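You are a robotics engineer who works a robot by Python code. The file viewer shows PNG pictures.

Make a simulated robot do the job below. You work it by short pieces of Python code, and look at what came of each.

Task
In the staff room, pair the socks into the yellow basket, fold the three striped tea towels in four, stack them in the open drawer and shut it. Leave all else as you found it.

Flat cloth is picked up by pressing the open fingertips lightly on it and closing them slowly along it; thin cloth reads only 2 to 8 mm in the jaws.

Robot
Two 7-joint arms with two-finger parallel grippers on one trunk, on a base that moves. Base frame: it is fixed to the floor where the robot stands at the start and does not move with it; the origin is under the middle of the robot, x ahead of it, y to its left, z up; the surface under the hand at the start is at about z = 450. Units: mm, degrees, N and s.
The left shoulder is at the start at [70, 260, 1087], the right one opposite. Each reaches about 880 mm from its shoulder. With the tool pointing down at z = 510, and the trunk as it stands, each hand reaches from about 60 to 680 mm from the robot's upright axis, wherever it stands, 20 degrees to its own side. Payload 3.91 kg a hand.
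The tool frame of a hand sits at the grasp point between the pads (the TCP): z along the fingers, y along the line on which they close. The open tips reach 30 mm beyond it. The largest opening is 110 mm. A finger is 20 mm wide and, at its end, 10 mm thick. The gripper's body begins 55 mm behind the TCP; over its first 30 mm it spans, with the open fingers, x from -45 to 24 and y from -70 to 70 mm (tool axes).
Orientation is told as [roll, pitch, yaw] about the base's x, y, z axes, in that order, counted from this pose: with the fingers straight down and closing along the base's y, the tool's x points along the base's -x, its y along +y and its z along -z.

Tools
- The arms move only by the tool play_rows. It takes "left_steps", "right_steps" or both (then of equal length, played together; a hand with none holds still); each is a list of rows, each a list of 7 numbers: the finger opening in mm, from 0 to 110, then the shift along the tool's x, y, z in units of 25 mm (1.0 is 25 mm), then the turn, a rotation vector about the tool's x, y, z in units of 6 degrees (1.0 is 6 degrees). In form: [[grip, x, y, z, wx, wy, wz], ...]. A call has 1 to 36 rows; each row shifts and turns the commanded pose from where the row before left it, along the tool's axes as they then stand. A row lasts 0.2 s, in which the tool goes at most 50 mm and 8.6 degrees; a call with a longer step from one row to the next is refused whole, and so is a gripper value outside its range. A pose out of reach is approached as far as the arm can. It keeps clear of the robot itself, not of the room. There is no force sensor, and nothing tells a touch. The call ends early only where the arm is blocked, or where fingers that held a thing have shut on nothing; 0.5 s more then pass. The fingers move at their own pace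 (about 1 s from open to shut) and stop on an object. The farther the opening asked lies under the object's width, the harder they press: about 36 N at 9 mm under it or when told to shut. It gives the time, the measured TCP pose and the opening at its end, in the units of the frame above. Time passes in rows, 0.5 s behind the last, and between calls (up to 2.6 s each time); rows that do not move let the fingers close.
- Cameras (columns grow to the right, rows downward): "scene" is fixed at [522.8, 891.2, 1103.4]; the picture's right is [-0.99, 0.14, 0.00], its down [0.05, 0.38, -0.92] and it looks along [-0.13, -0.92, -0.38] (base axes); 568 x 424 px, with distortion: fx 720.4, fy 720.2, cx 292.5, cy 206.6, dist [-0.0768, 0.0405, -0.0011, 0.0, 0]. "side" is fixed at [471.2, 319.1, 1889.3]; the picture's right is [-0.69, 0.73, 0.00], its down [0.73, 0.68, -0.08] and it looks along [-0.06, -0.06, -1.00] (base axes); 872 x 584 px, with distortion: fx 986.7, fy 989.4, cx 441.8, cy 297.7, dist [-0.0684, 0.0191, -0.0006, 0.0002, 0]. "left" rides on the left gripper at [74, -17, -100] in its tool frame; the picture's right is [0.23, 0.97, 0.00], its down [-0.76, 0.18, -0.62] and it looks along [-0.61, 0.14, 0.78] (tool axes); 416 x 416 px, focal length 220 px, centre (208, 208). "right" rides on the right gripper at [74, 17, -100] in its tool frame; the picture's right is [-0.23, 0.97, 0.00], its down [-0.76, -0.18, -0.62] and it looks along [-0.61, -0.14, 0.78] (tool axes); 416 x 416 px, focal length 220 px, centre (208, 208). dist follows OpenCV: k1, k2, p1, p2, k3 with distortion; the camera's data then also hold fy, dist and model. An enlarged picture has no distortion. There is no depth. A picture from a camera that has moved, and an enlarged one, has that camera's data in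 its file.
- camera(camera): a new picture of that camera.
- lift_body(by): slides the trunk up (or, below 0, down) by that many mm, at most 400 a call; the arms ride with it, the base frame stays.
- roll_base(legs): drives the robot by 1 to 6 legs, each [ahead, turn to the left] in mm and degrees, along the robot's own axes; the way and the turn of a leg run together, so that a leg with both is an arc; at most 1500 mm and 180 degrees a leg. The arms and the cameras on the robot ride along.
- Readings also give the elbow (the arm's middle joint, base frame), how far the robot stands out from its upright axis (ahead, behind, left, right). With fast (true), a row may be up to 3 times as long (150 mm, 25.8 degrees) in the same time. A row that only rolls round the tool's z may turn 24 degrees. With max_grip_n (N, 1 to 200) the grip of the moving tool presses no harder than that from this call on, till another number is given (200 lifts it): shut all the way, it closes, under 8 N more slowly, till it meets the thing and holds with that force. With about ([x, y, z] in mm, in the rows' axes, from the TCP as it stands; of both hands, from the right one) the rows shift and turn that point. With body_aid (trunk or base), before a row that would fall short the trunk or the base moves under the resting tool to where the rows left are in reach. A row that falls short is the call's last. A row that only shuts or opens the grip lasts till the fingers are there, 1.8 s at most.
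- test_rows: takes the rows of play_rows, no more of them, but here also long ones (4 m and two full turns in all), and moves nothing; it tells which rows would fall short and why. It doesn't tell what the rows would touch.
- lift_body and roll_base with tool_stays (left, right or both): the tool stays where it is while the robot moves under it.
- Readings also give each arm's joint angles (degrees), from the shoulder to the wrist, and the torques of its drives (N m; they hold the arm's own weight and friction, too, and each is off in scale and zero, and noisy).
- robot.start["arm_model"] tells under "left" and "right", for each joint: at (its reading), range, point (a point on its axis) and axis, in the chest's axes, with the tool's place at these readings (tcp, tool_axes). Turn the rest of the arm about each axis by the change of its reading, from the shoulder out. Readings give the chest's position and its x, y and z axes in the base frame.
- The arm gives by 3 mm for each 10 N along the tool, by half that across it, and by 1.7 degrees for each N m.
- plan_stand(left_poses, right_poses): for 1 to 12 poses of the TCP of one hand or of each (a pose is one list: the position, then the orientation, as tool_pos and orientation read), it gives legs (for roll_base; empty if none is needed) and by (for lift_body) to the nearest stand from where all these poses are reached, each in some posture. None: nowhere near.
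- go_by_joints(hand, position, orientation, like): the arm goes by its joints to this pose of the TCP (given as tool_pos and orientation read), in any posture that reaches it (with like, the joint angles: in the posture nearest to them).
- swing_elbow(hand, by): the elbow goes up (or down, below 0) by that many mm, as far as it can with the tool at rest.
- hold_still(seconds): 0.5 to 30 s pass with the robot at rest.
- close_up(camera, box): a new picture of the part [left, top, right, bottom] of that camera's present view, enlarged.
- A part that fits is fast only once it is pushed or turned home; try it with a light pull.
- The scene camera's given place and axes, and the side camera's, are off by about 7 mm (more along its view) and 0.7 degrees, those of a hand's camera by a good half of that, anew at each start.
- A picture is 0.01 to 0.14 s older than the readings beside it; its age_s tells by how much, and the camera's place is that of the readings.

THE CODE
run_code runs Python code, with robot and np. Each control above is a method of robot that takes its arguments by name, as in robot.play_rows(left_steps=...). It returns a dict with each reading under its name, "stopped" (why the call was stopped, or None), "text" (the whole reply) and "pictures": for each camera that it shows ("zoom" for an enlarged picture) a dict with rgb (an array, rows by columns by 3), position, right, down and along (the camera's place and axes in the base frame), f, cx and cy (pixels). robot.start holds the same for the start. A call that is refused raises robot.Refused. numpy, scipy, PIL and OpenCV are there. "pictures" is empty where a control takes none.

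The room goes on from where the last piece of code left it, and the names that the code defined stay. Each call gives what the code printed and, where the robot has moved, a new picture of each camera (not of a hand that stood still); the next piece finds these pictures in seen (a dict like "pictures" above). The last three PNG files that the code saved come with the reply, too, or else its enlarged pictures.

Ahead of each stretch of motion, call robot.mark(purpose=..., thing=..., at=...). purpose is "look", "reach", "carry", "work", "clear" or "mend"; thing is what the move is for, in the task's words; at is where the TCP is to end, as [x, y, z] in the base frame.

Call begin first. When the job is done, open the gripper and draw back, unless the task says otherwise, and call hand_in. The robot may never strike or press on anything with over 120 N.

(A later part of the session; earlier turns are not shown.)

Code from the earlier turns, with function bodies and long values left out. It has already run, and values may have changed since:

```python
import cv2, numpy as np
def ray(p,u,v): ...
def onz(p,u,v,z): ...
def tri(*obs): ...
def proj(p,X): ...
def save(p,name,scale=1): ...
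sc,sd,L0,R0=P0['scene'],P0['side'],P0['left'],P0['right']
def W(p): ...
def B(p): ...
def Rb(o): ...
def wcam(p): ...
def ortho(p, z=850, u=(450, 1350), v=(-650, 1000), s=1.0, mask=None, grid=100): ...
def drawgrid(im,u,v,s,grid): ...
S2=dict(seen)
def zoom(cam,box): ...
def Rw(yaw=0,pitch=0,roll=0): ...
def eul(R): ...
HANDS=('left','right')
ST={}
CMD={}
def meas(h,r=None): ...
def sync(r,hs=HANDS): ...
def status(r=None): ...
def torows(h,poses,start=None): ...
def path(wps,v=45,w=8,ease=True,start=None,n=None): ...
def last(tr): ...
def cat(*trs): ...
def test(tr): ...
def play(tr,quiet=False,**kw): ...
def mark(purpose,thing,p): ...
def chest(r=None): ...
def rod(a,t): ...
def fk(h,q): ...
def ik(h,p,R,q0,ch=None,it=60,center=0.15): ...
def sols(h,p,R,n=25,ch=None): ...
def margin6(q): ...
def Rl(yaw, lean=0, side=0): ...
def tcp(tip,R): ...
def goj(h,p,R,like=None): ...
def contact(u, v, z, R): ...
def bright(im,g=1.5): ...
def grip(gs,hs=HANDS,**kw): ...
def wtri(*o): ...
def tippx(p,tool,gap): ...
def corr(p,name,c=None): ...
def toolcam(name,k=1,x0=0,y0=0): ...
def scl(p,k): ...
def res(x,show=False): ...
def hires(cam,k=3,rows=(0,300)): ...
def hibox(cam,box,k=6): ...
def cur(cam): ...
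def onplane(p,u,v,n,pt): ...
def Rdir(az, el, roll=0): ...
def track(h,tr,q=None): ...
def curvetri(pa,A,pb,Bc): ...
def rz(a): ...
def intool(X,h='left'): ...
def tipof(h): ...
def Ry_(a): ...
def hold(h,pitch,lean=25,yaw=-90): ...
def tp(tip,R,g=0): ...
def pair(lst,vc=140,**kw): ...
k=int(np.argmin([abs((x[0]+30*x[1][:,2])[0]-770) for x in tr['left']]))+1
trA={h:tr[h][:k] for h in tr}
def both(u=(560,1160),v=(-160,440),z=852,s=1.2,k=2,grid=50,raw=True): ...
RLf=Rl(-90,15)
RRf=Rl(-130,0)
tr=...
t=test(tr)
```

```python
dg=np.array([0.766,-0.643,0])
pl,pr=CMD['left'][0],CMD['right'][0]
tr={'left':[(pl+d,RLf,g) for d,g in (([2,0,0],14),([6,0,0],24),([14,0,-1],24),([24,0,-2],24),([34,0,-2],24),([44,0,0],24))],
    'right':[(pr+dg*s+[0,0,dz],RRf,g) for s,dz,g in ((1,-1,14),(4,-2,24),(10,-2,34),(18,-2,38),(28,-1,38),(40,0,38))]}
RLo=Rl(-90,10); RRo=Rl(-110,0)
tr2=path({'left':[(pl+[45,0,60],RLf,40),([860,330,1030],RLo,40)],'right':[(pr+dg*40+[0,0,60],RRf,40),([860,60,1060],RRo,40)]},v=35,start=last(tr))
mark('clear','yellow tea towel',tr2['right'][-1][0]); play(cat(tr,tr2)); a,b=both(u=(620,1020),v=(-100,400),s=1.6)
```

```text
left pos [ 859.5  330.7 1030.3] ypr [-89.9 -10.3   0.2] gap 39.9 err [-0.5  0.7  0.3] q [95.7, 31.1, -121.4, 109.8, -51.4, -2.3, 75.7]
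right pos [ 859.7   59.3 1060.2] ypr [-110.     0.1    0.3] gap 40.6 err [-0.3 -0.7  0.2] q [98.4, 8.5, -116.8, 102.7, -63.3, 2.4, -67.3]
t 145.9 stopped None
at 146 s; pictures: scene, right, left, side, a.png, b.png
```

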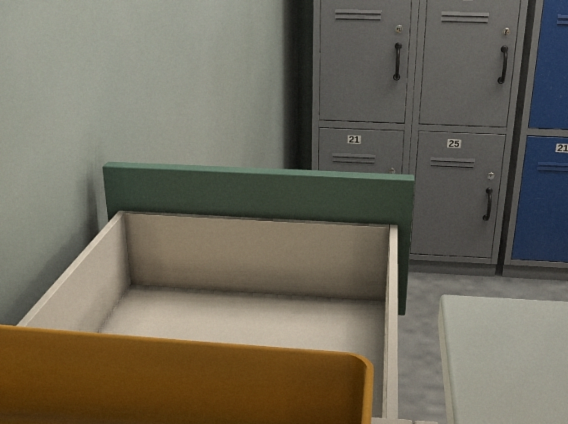

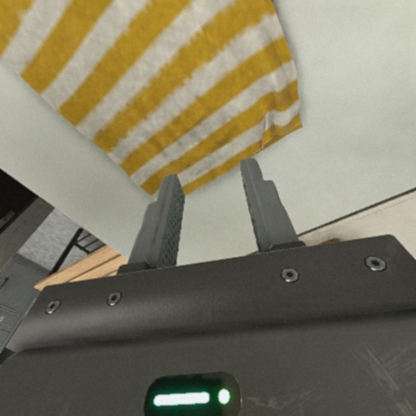

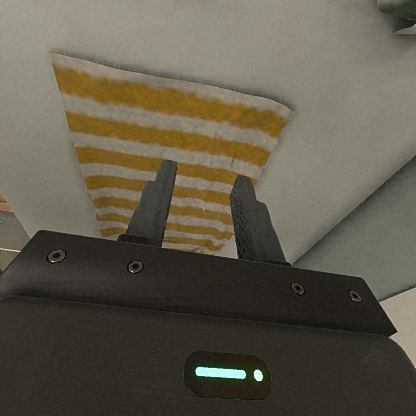

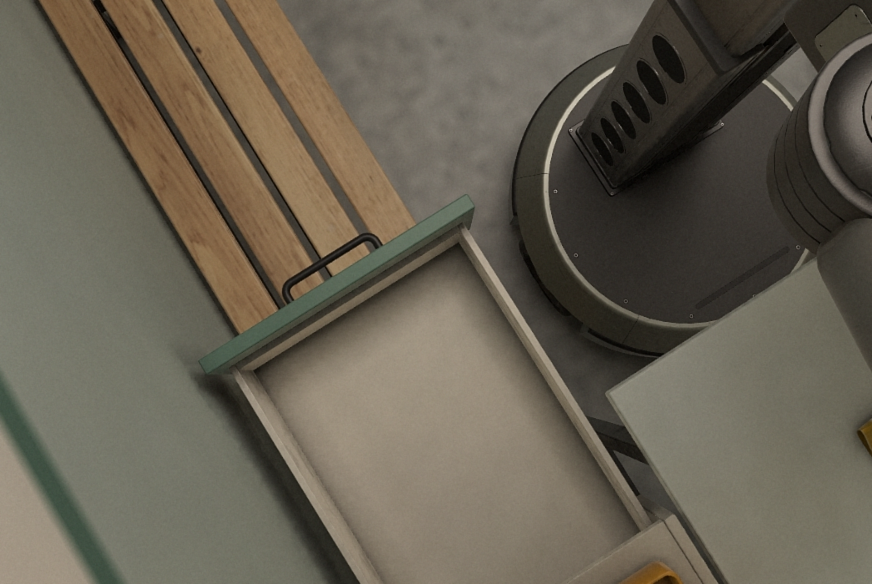

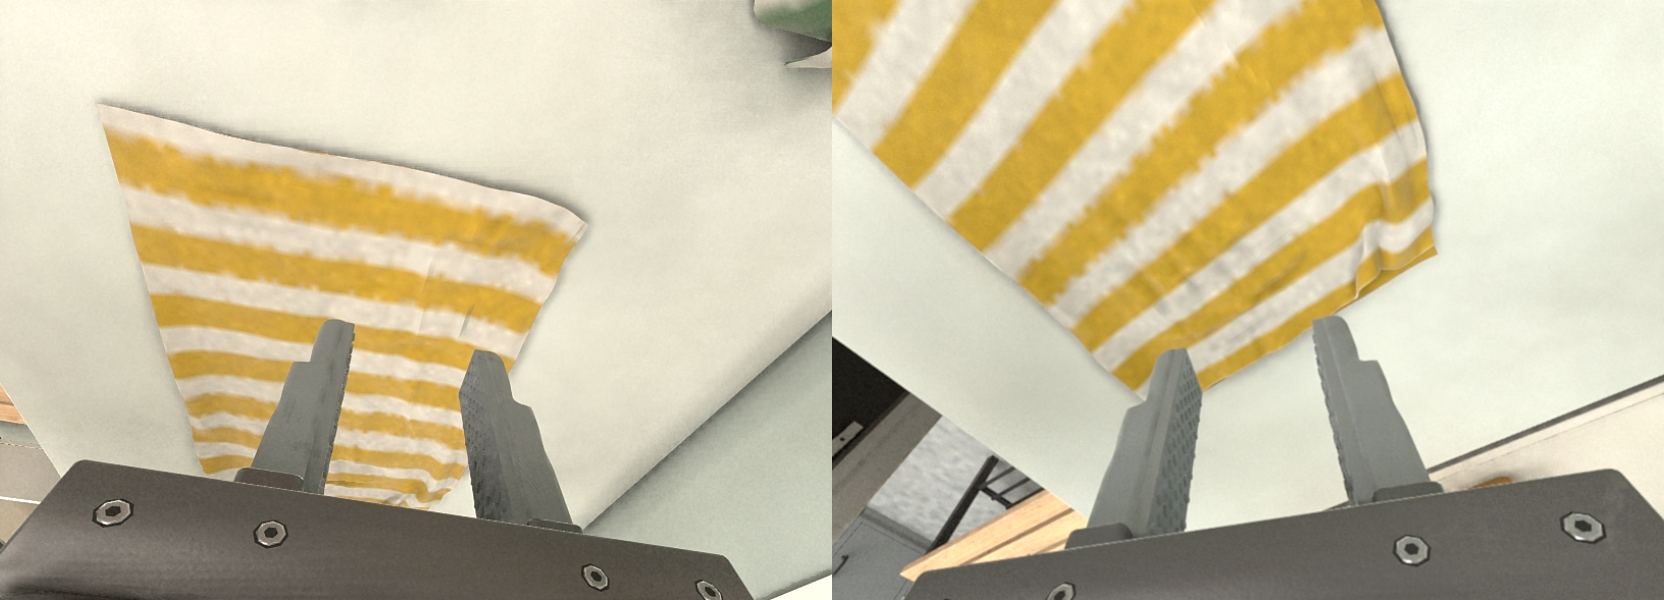

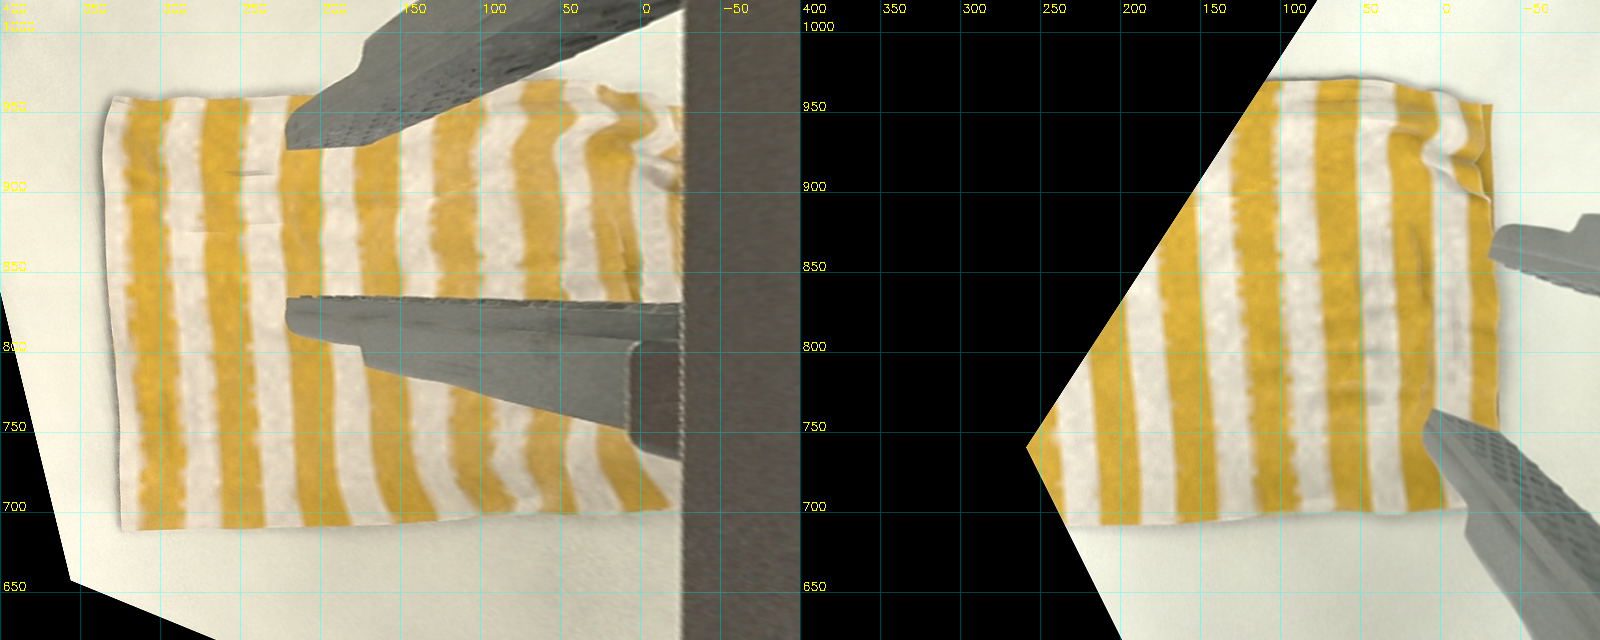

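```python
sync(ST['r'])
RLm=Rl(-178,0); RRm=Rl(-178,-9)
mL=contact(923,151,851.5,RLm); mR=contact(733,144,851.5,RRm)
tr=path({'left':[([900,260,1000],Rl(-135,4),40),(mL+[0,0,35],RLm,40),(mL+[0,0,12],RLm,40),(mL,RLm,40)],
         'right':[([770,80,1010],Rl(-145,-5),40),(mR+[0,0,35],RRm,40),(mR+[0,0,12],RRm,40),(mR,RRm,40)]},v=[40,35,15,6])
t=test(tr)
if 'every row' in t['text']:
    mark('reach','yellow tea towel (middle line)',mR); play(tr)
    mark('work','yellow tea towel (pinch middle line)',mR); grip([28,16,0,0])
```

```text
TEST n=16: every row is in reach
left pos [923.  150.3 882.3] ypr [-178.     0.1   -0.2] gap 39.9 err [ 0.  -0.7  0.8] q [75.9, -10.0, -126.0, 53.6, -54.8, 7.0, -17.6]
right pos [727.7 144.9 884.1] ypr [-178.3    8.9    0. ] gap 40.6 err [-0.6  1.1  1.4] q [71.7, -8.9, -123.1, 98.7, -65.4, -30.7, 16.9]
t 149.4 stopped None
left pos [923.1 150.4 882.1] ypr [-178.3    0.2   -0.1] gap 2.8 err [ 0.1 -0.6  0.6] q [75.9, -9.9, -126.0, 53.8, -54.7, 6.9, -17.8]
right pos [727.1 144.8 883.9] ypr [-178.3    9.     0. ] gap 0.0 err [-1.2  0.9  1.2] q [71.7, -9.0, -123.2, 98.8, -65.5, -30.9, 17.1]
t 152.0 stopped None
at 152 s; pictures: scene, right, left, side
```

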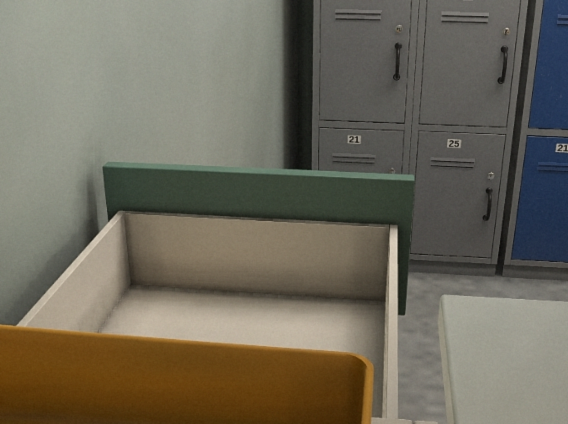

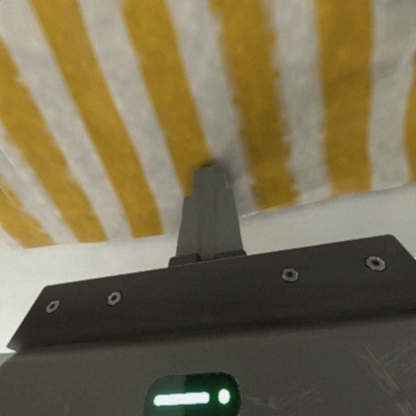

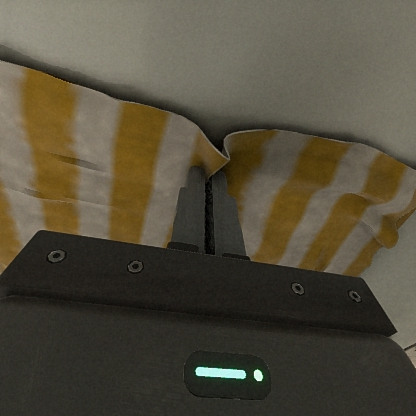

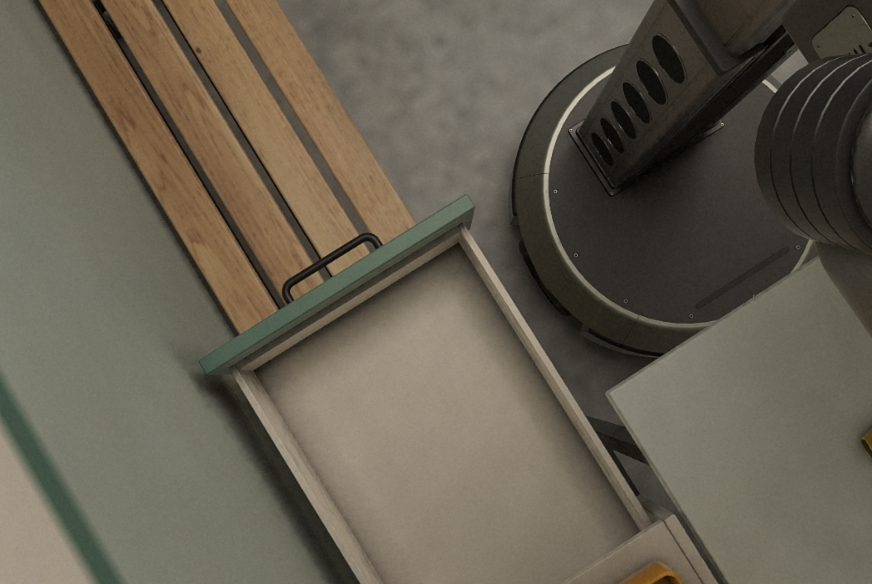

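```python
z=hibox('left',[150,100,290,200],6); save(z,'a.png')
```

```text
at 152 s; pictures: a.png
```

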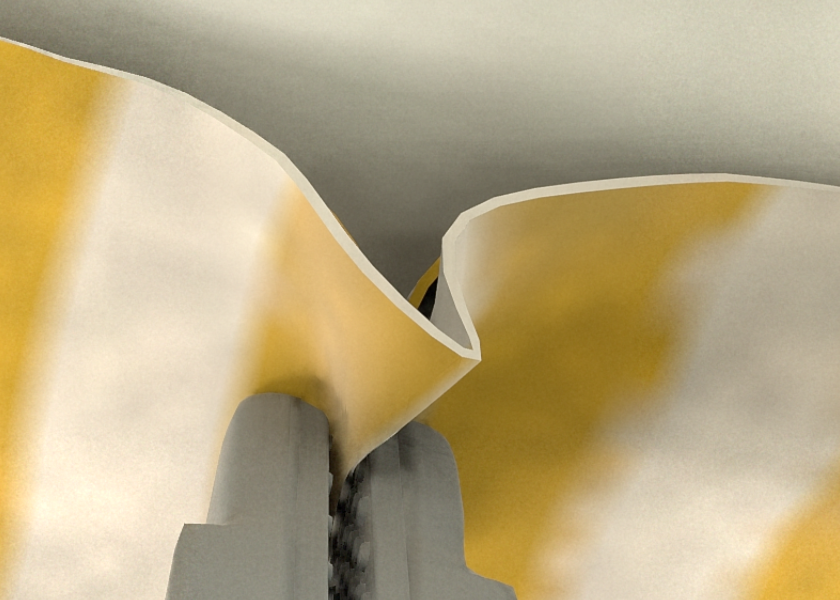

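```python
mR2=contact(734,144,849,RRm)
mark('mend','yellow tea towel (pinch middle line)',mR2)
play({'right':[(mR2+[0,0,11],RRm,0),(mR2+[0,0,12],RRm,40),(mR2+[0,0,12.2],RRm,40),(mR2+[0,0,9],RRm,40),(mR2+[0,0,4],RRm,40),(mR2,RRm,40)]})
grip([28,16,0,0],['right'])
```

```text
left pos [923.  150.5 882.1] ypr [-178.3    0.2   -0.1] gap 2.8 err [-0.  -0.5  0.6] q [75.9, -9.9, -126.0, 53.7, -54.7, 6.9, -17.8]
right pos [728.3 145.  882.9] ypr [-178.3    9.     0. ] gap 40.2 err [-1.   1.1  2.7] q [71.5, -8.9, -123.1, 98.4, -65.4, -31.0, 16.6]
t 153.5 stopped None
left pos [922.9 150.4 882.1] ypr [-178.3    0.3   -0.1] gap 2.8 err [-0.1 -0.6  0.6] q [75.9, -9.9, -126.0, 53.7, -54.7, 6.8, -17.8]
right pos [728.5 144.5 882.9] ypr [-178.2    8.9    0. ] gap 2.4 err [-0.8  0.7  2.7] q [71.5, -8.7, -123.0, 98.4, -65.3, -30.8, 16.2]
t 155.4 stopped None
at 155 s; pictures: scene, side
```

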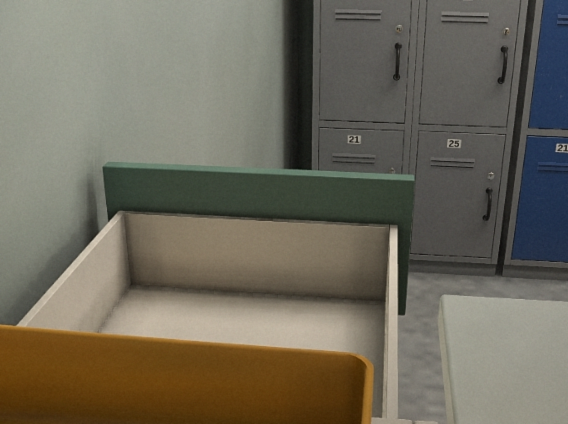

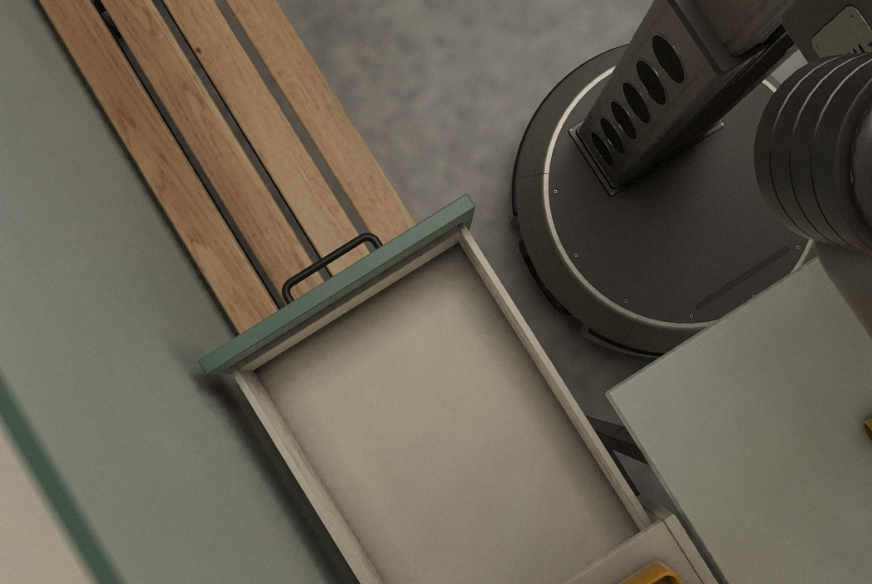

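```python
tL0=tipof('left'); tR0=tipof('right')
def pair2(lst,**kw):
    """lst: (centre, angle of the right-to-left line from +U, half span, lean left, lean right, pitch); left camera outside, right camera inside"""
    L=[];R=[]
    for c,a,s,ll,lr,pit in lst:
        d=np.array([np.cos(np.radians(a)),np.sin(np.radians(a)),0]); c=np.array(c,float)
        L.append(tp(c+d*s,rz(a-90)@Ry_(pit)@Rl(-90,ll))); R.append(tp(c-d*s,rz(a-90)@Ry_(pit)@Rl(-90,-lr)))
    return path({'left':L,'right':R},**kw)
tr=pair2([([828,147,900],2,95,0,9,0),([828,147,1000],4,95,3,9,0),([828,147,1075],20,95,8,10,0)],v=[14,22,25],w=6)
t=test(tr)
if 'every row' in t['text']:
    mark('work','yellow tea towel (second fold)',tr['right'][-1][0]); play(tr)
    a=hires('left',2); b=hires('right',2); save(np.hstack([a['rgb'],b['rgb']]),'a.png')
```

```text
TEST n=13: every row is in reach
left pos [ 921.6  179.9 1104.1] ypr [-159.8   -7.9   -0.3] gap 2.8 err [ 0.4 -1.  -0.6] q [99.2, 2.4, -111.7, 77.8, -70.4, 21.3, 6.4]
right pos [ 734.3  113.  1105.4] ypr [-160.3    9.8   -0.1] gap 2.4 err [0.5 0.3 0.9] q [104.2, -3.2, -109.5, 130.7, -69.0, -11.1, 21.6]
t 158.5 stopped None
at 159 s; pictures: scene, right, left, side, a.png
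```

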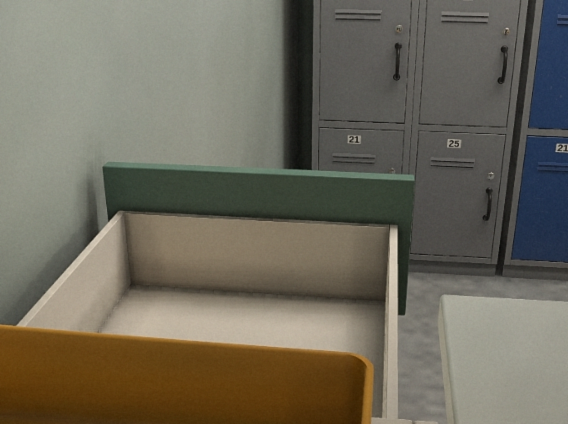

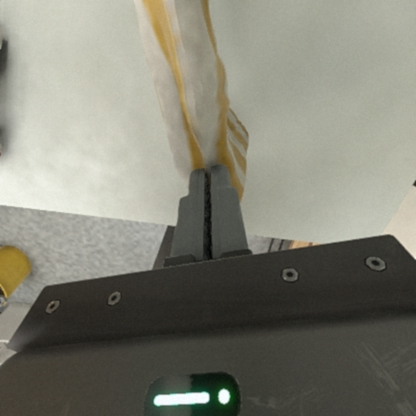

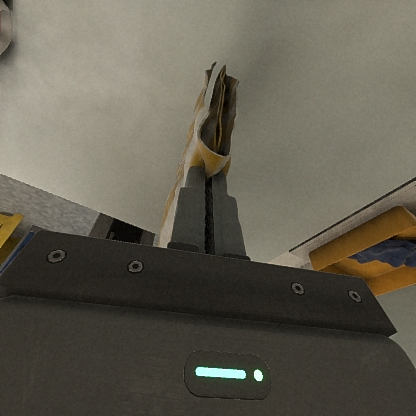

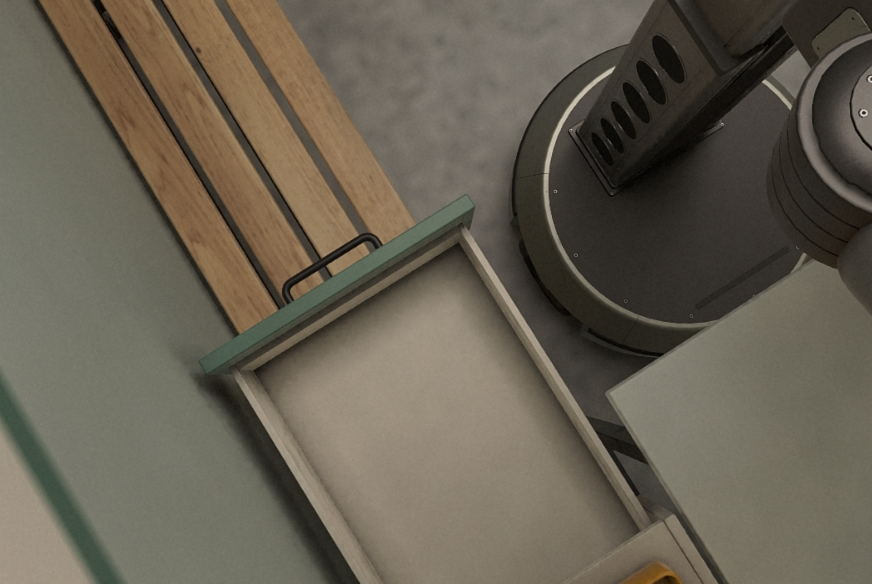

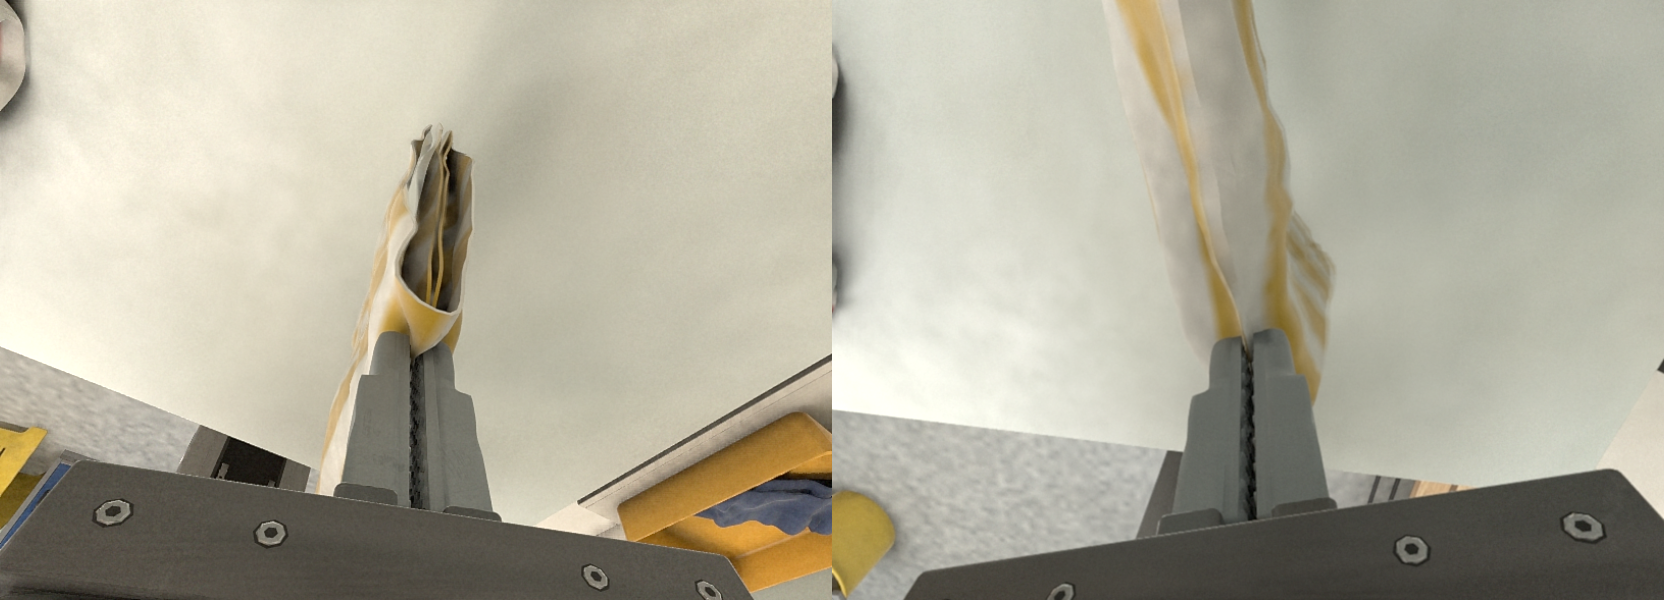

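```python
sync(ST['r'])
tr=pair2([([825,155,1095],50,95,10,10,-4),([835,165,1100],83,95,8,10,-10)],v=25,w=6)
t=test(tr)
if 'every row' in t['text']:
    mark('carry','yellow tea towel to the drawer',[382,-352,768]); play(tr)
    r=robot.roll_base(legs=[[0,-83]]); sync(r); status(); print(r['robot x, y, heading'],chest())
    print(tipof('left'),tipof('right'))
```

```text
TEST n=12: every row is in reach
left pos [ 842.4  264.  1128.9] ypr [-98.4  -7.9  10. ] gap 2.8 err [ 0.4 -0.1 -0.4] q [100.0, 25.5, -102.9, 122.9, -69.8, -6.9, 88.7]
right pos [ 818.1   67.  1128.5] ypr [-95.2   9.9  10.2] gap 2.1 err [ 0.4  0.8 -0.6] q [105.0, 14.3, -109.1, 125.2, -64.5, -10.1, -65.3]
t 163.9 stopped None
left pos [ 565.5 -299.3 1128.5] ypr [178.5  -8.   10. ] gap 2.8 err [0. 0. 0.] q [99.8, 25.7, -102.9, 122.9, -69.7, -6.9, 88.1]
right pos [ 366.8 -300.8 1128.7] ypr [-177.7    9.6   10.2] gap 2.1 err [0. 0. 0.] q [105.0, 14.1, -109.1, 125.1, -64.7, -10.0, -65.3]
t 168.1 stopped None
[-38.2, 407.6, -7.3] (array([ 383.5,  139.9, 1383.6]), array([[ 0.1,  1. ,  0. ],
       [-1. ,  0.1, -0. ],
       [-0. , -0. ,  1. ]]))
[ 561.3 -304.4 1099.2] [ 371.9 -305.9 1099.6]
at 168 s; pictures: scene, right, left, side
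```

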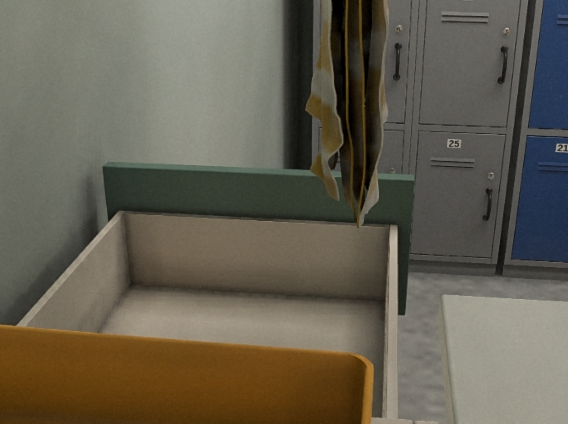

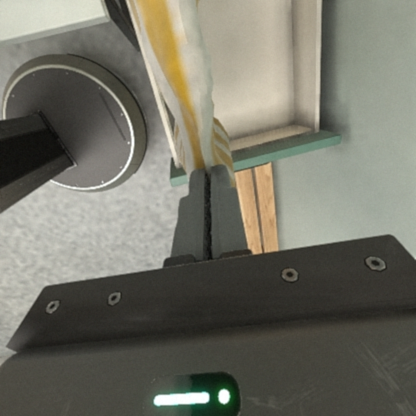

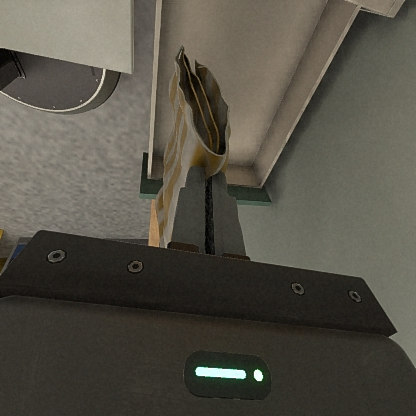

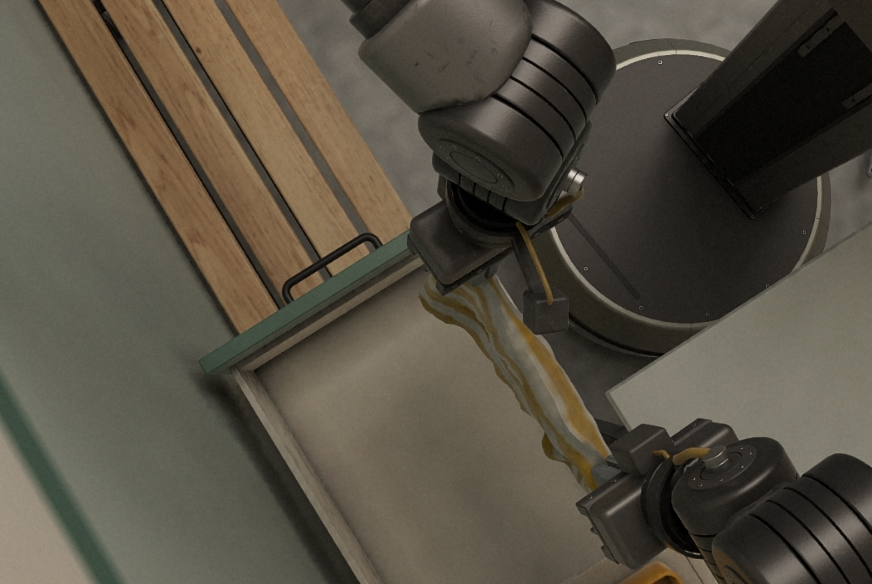

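```python
a=hires('left',3); b=hires('right',3); sdc=cur('side'); scc=cur('scene')
save(a,'a.png'); save(b,'b.png')
print('floor far-front',wtri((sdc,256,372),(scc,131,287)))
print('floor near-front',[W(onz(scc,384,298,z)) for z in (705,715)])
print('side top near',wtri((corr(sd,'side'),463,227),(scc,395,226)),'far',wtri((sdc,233,371),(scc,122,212)))
print('cab edge',W(onz(corr(S2['side'],'side'),649,528,850)),W(onz(corr(S2['side'],'side'),566,583,850)))
```

```text
floor far-front (array([ 307.3, -557.7,  712.5]), [0.1, 0.1])
floor near-front [array([ 287.7, -273.1,  705. ]), array([ 305.4, -273.4,  715. ])]
side top near (array([ 300.2, -265.1,  798.6]), [0.3, 0.3]) far (array([ 301.5, -563. ,  802.2]), [2.0, 2.0])
cab edge [ 677.  -272.2  850. ] [ 678.6 -376.   850. ]
at 169 s; pictures: a.png, b.png
```

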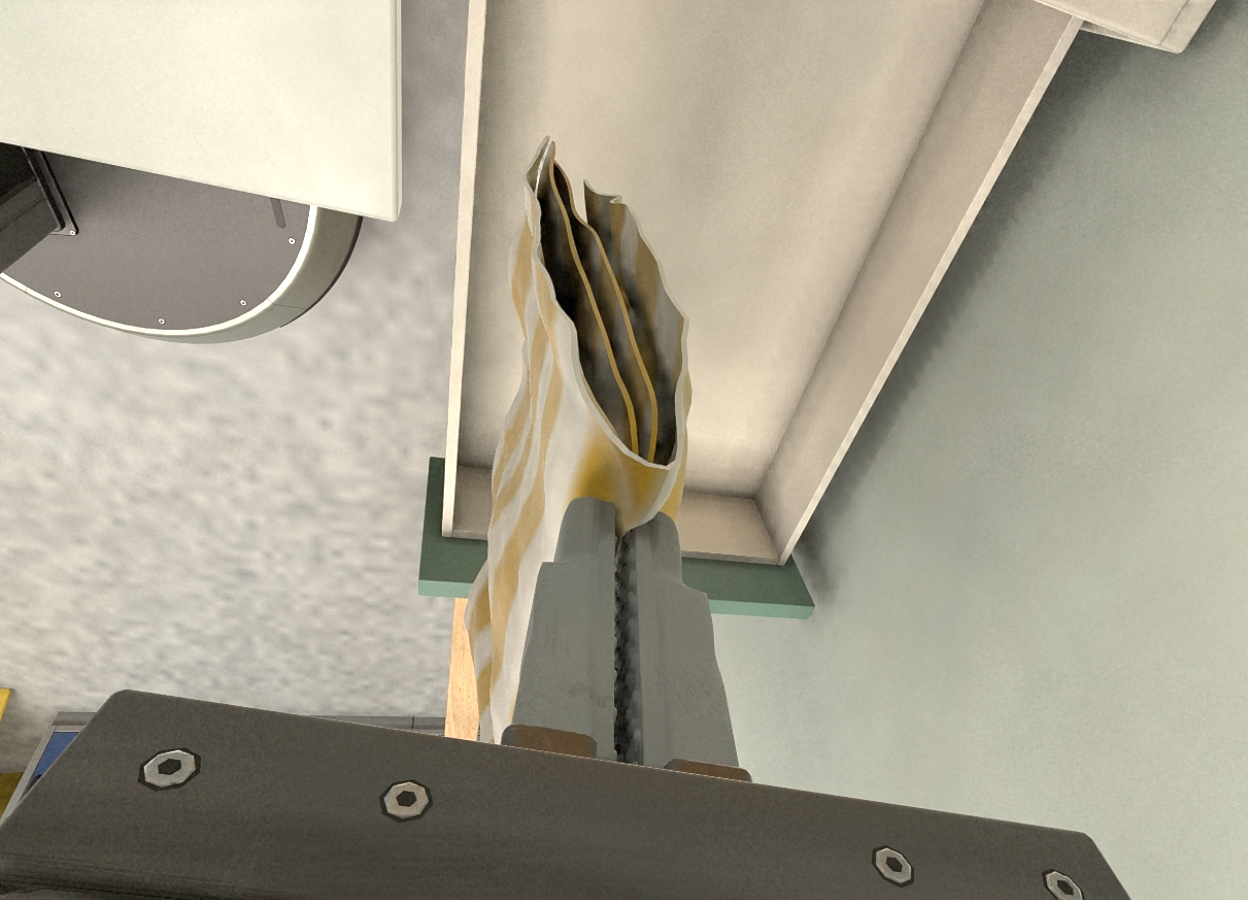

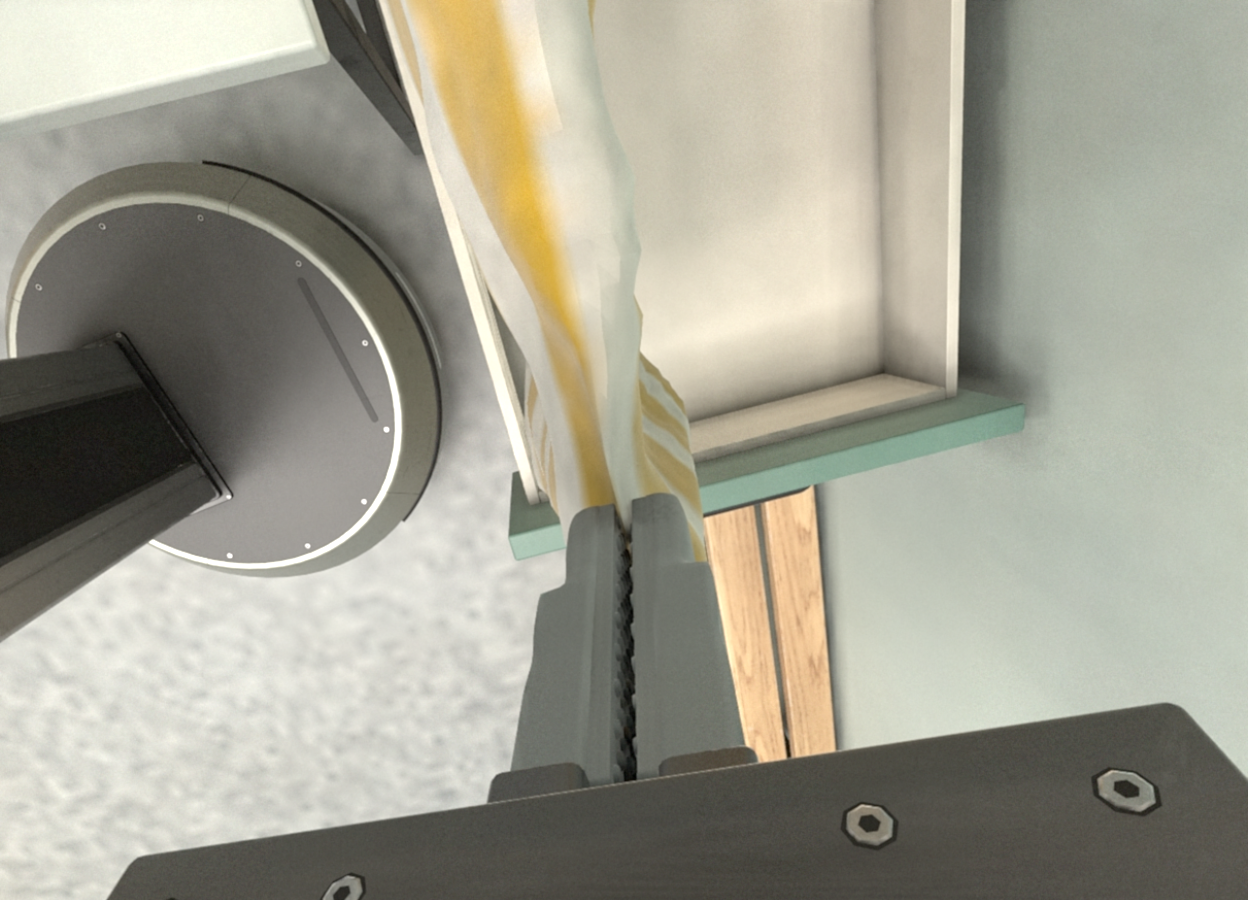

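```python
Uc=477
tr=pair2([([Uc,-420,1040],0,95,4,9,-16),([Uc,-512,940],0,95,2,8,-22),([Uc,-515,895],0,95,2,8,-22),([Uc,-470,855],0,95,0,8,-18),([Uc,-418,815],0,95,0,8,-14),([Uc,-376,768],0,95,0,8,-10),([Uc,-356,742],0,95,0,8,-8)],v=[30,30,20,18,18,16,12],w=6)
t=test(tr)
if 'every row' in t['text']:
    mark('carry','yellow tea towel into the drawer',tr['right'][-1][0]); play(tr)
```

```text
TEST n=26: every row is in reach
left pos [ 571.6 -352.   771.3] ypr [179.8   0.3   8. ] gap 2.8 err [-0.4 -0.2 -0.4] q [61.8, 8.1, -119.2, 61.7, -43.3, -16.7, 48.4]
right pos [ 377.7 -352.9  771.3] ypr [-178.9    8.3    8.1] gap 2.1 err [-0.2 -1.  -0.1] q [63.2, 4.2, -125.8, 66.3, -35.2, -16.2, -109.3]
t 174.5 stopped None
at 174 s; pictures: scene, right, left, side
```

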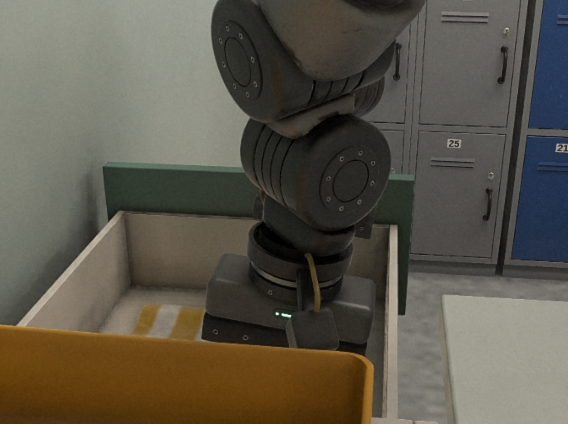

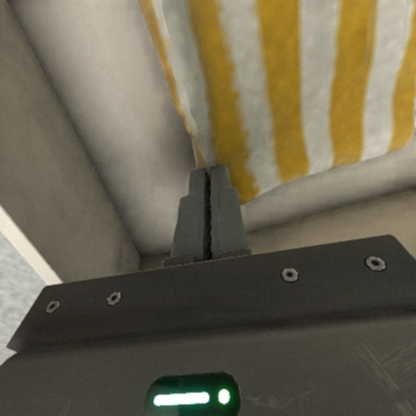

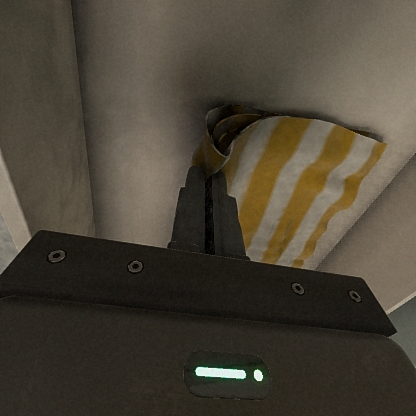

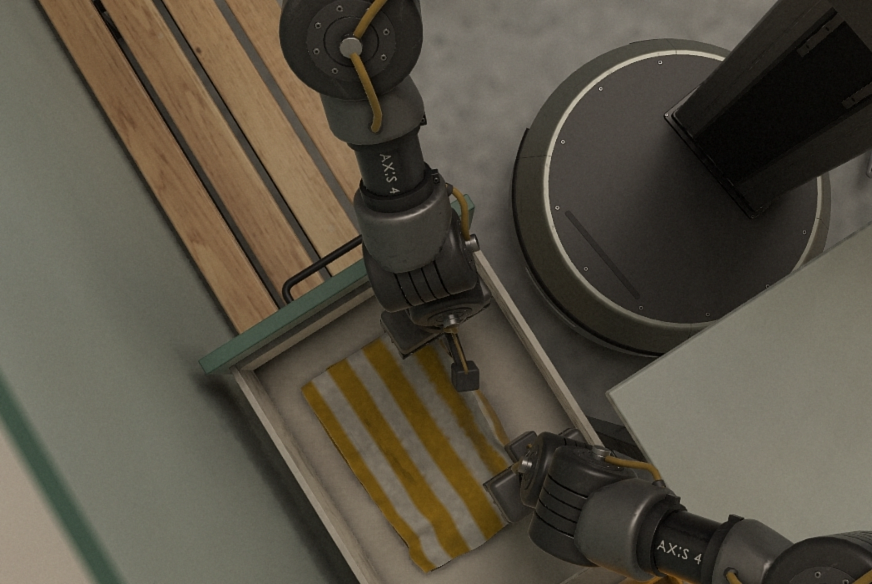

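```python
def release(dv,hs=HANDS,up=170,back=(0,0,0)):
    tr={h:[(CMD[h][0]+np.array(dv)*f,CMD[h][1],g) for f,g in ((0.05,14),(0.2,24),(0.5,28),(0.8,28),(1,28))] for h in hs}
    tr2=path({h:[(tr[h][-1][0]+[0,0,50],None,28),(tr[h][-1][0]+[0,0,up]+np.array(back),None,40)] for h in hs},v=[20,40],start=last(tr))
    return cat(tr,tr2)
tr=release([0,20,0],up=260,back=[0,10,0])
mark('clear','yellow tea towel',tr['right'][-1][0]); play(tr)
def drawerview(z=720):
    p=corr(zoom('side',[220,250,620,584]),'side'); im=bright(ortho(p,z=z,u=(290,690),v=(-580,-250),s=2,grid=50))
    a=hires('left',2); save(np.hstack([im,ortho(a,z=z,u=(290,690),v=(-580,-250),s=2,grid=50)]),'b.png')
    s_=zoom('scene',[90,200,410,380]); save(bright(s_['rgb']),'a.png',1.5)
drawerview()
```

```text
left pos [ 571.4 -321.5 1031.3] ypr [179.8   0.2   8.1] gap 39.9 err [-0.6  0.3 -0.4] q [90.9, 18.5, -110.2, 109.5, -70.0, -13.7, 82.2]
right pos [ 377.1 -322.5 1031.6] ypr [-178.9    7.8    8.2] gap 39.5 err [-0.8 -0.6  0.2] q [91.4, 12.1, -111.4, 111.6, -64.1, -16.2, -76.3]
t 177.7 stopped None
at 178 s; pictures: scene, right, left, side, b.png, a.png
```

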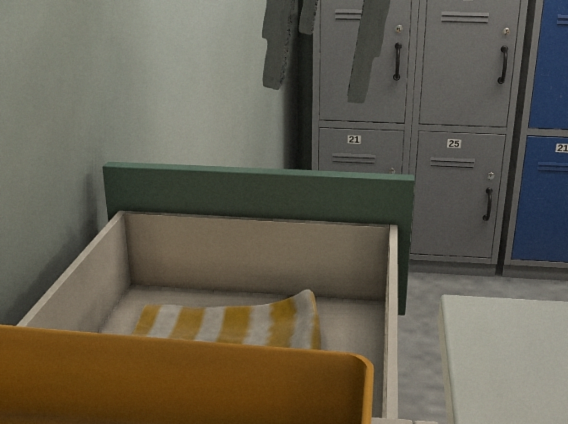

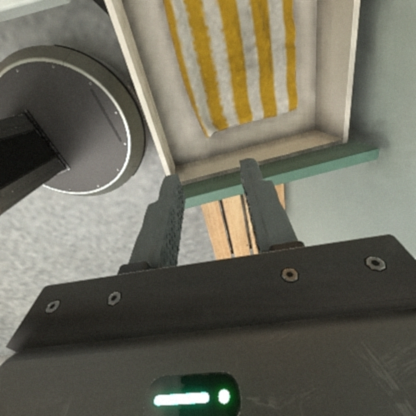

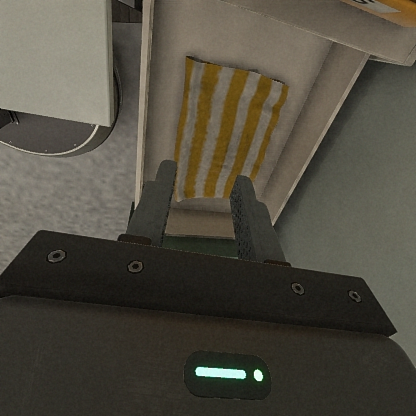

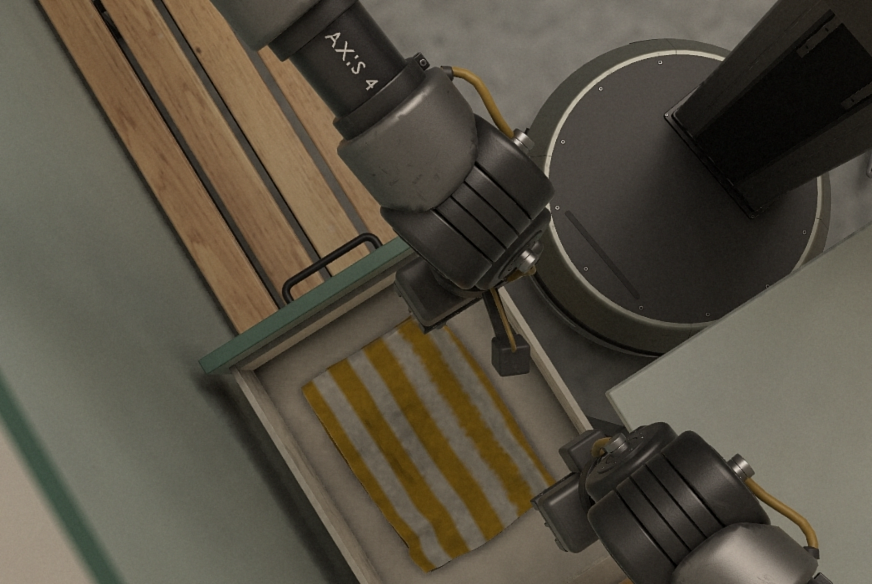

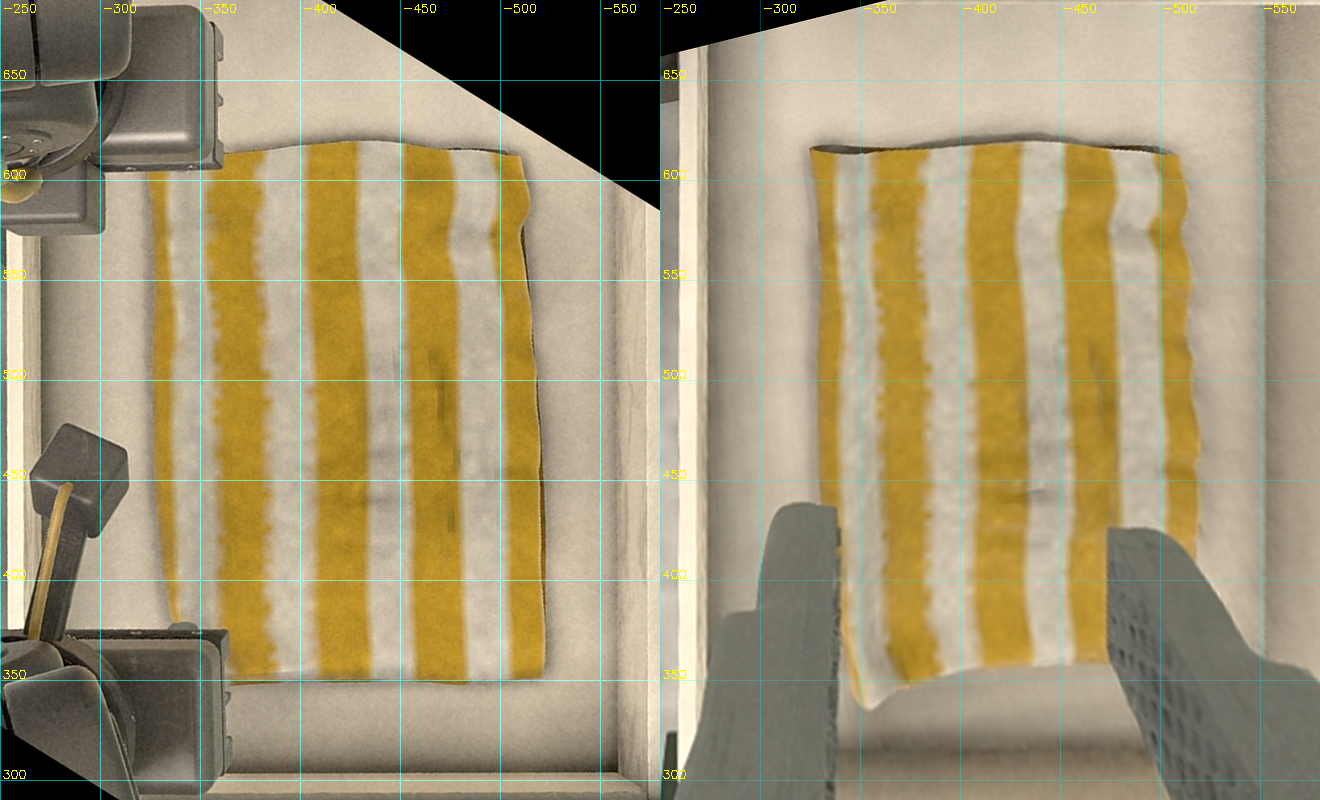

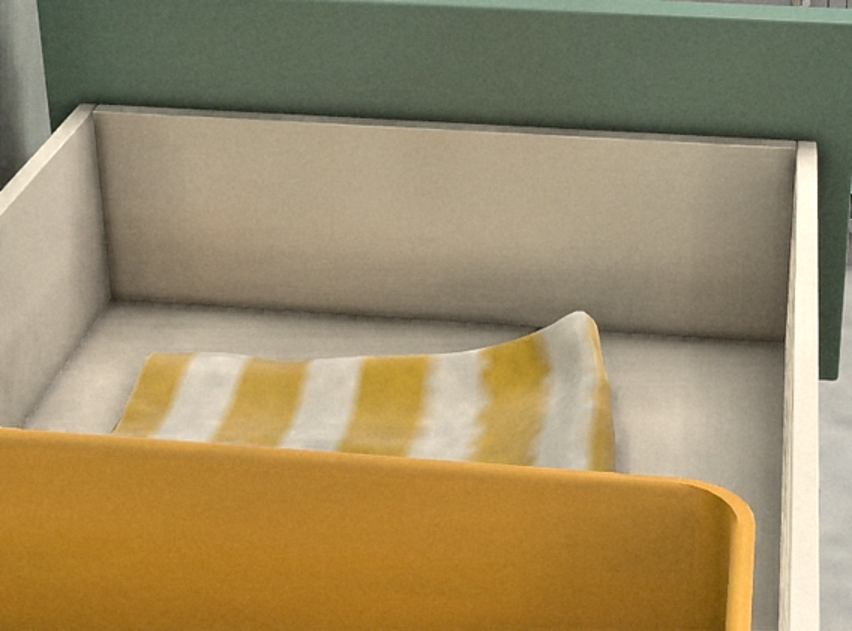

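```python
mark('reach','red tea towel',[800,560,1150])
r=robot.roll_base(legs=[[0,83]]); sync(r); status(); print(r['robot x, y, heading'])
RVl=Rl(-180,-18); RVr=Rl(-110,-45)
tr=path({'left':[([830,400,1100],Rl(-140,-6),40),([770,545,1130],RVl,40)],'right':[([820,140,1060],Rl(-100,-28),40),([790,270,1060],RVr,40)]},v=40)
t=test(tr)
if 'every row' in t['text']:
    play(tr); Rd1=hires('left',3); Rd2=hires('right',3); save(Rd1,'a.png'); save(Rd2,'b.png')
```

```text
left pos [ 866.2  264.  1031.5] ypr [-98.1   0.1   8.1] gap 39.9 err [0. 0. 0.] q [90.9, 18.6, -110.1, 109.3, -70.0, -13.7, 82.0]
right pos [ 840.    71.1 1031.5] ypr [-96.8   7.8   8.2] gap 39.5 err [0. 0. 0.] q [91.3, 12.1, -111.4, 111.5, -64.1, -16.2, -76.4]
t 182.2 stopped None
[-38.7, 403.3, 75.0]
TEST n=12: every row is in reach
left pos [ 770.5  544.9 1130.2] ypr [179.9  18.1  -0.2] gap 39.9 err [ 0.5 -0.1  0.2] q [113.5, 73.2, -119.6, 140.9, -73.2, -17.8, -24.7]
right pos [ 790.   269.5 1060.2] ypr [-110.    45.1    0.1] gap 39.5 err [-0.  -0.5  0.2] q [74.1, 6.2, -101.0, 111.2, -36.5, -38.0, -79.3]
t 185.3 stopped None
at 185 s; pictures: scene, right, left, side, a.png, b.png
```

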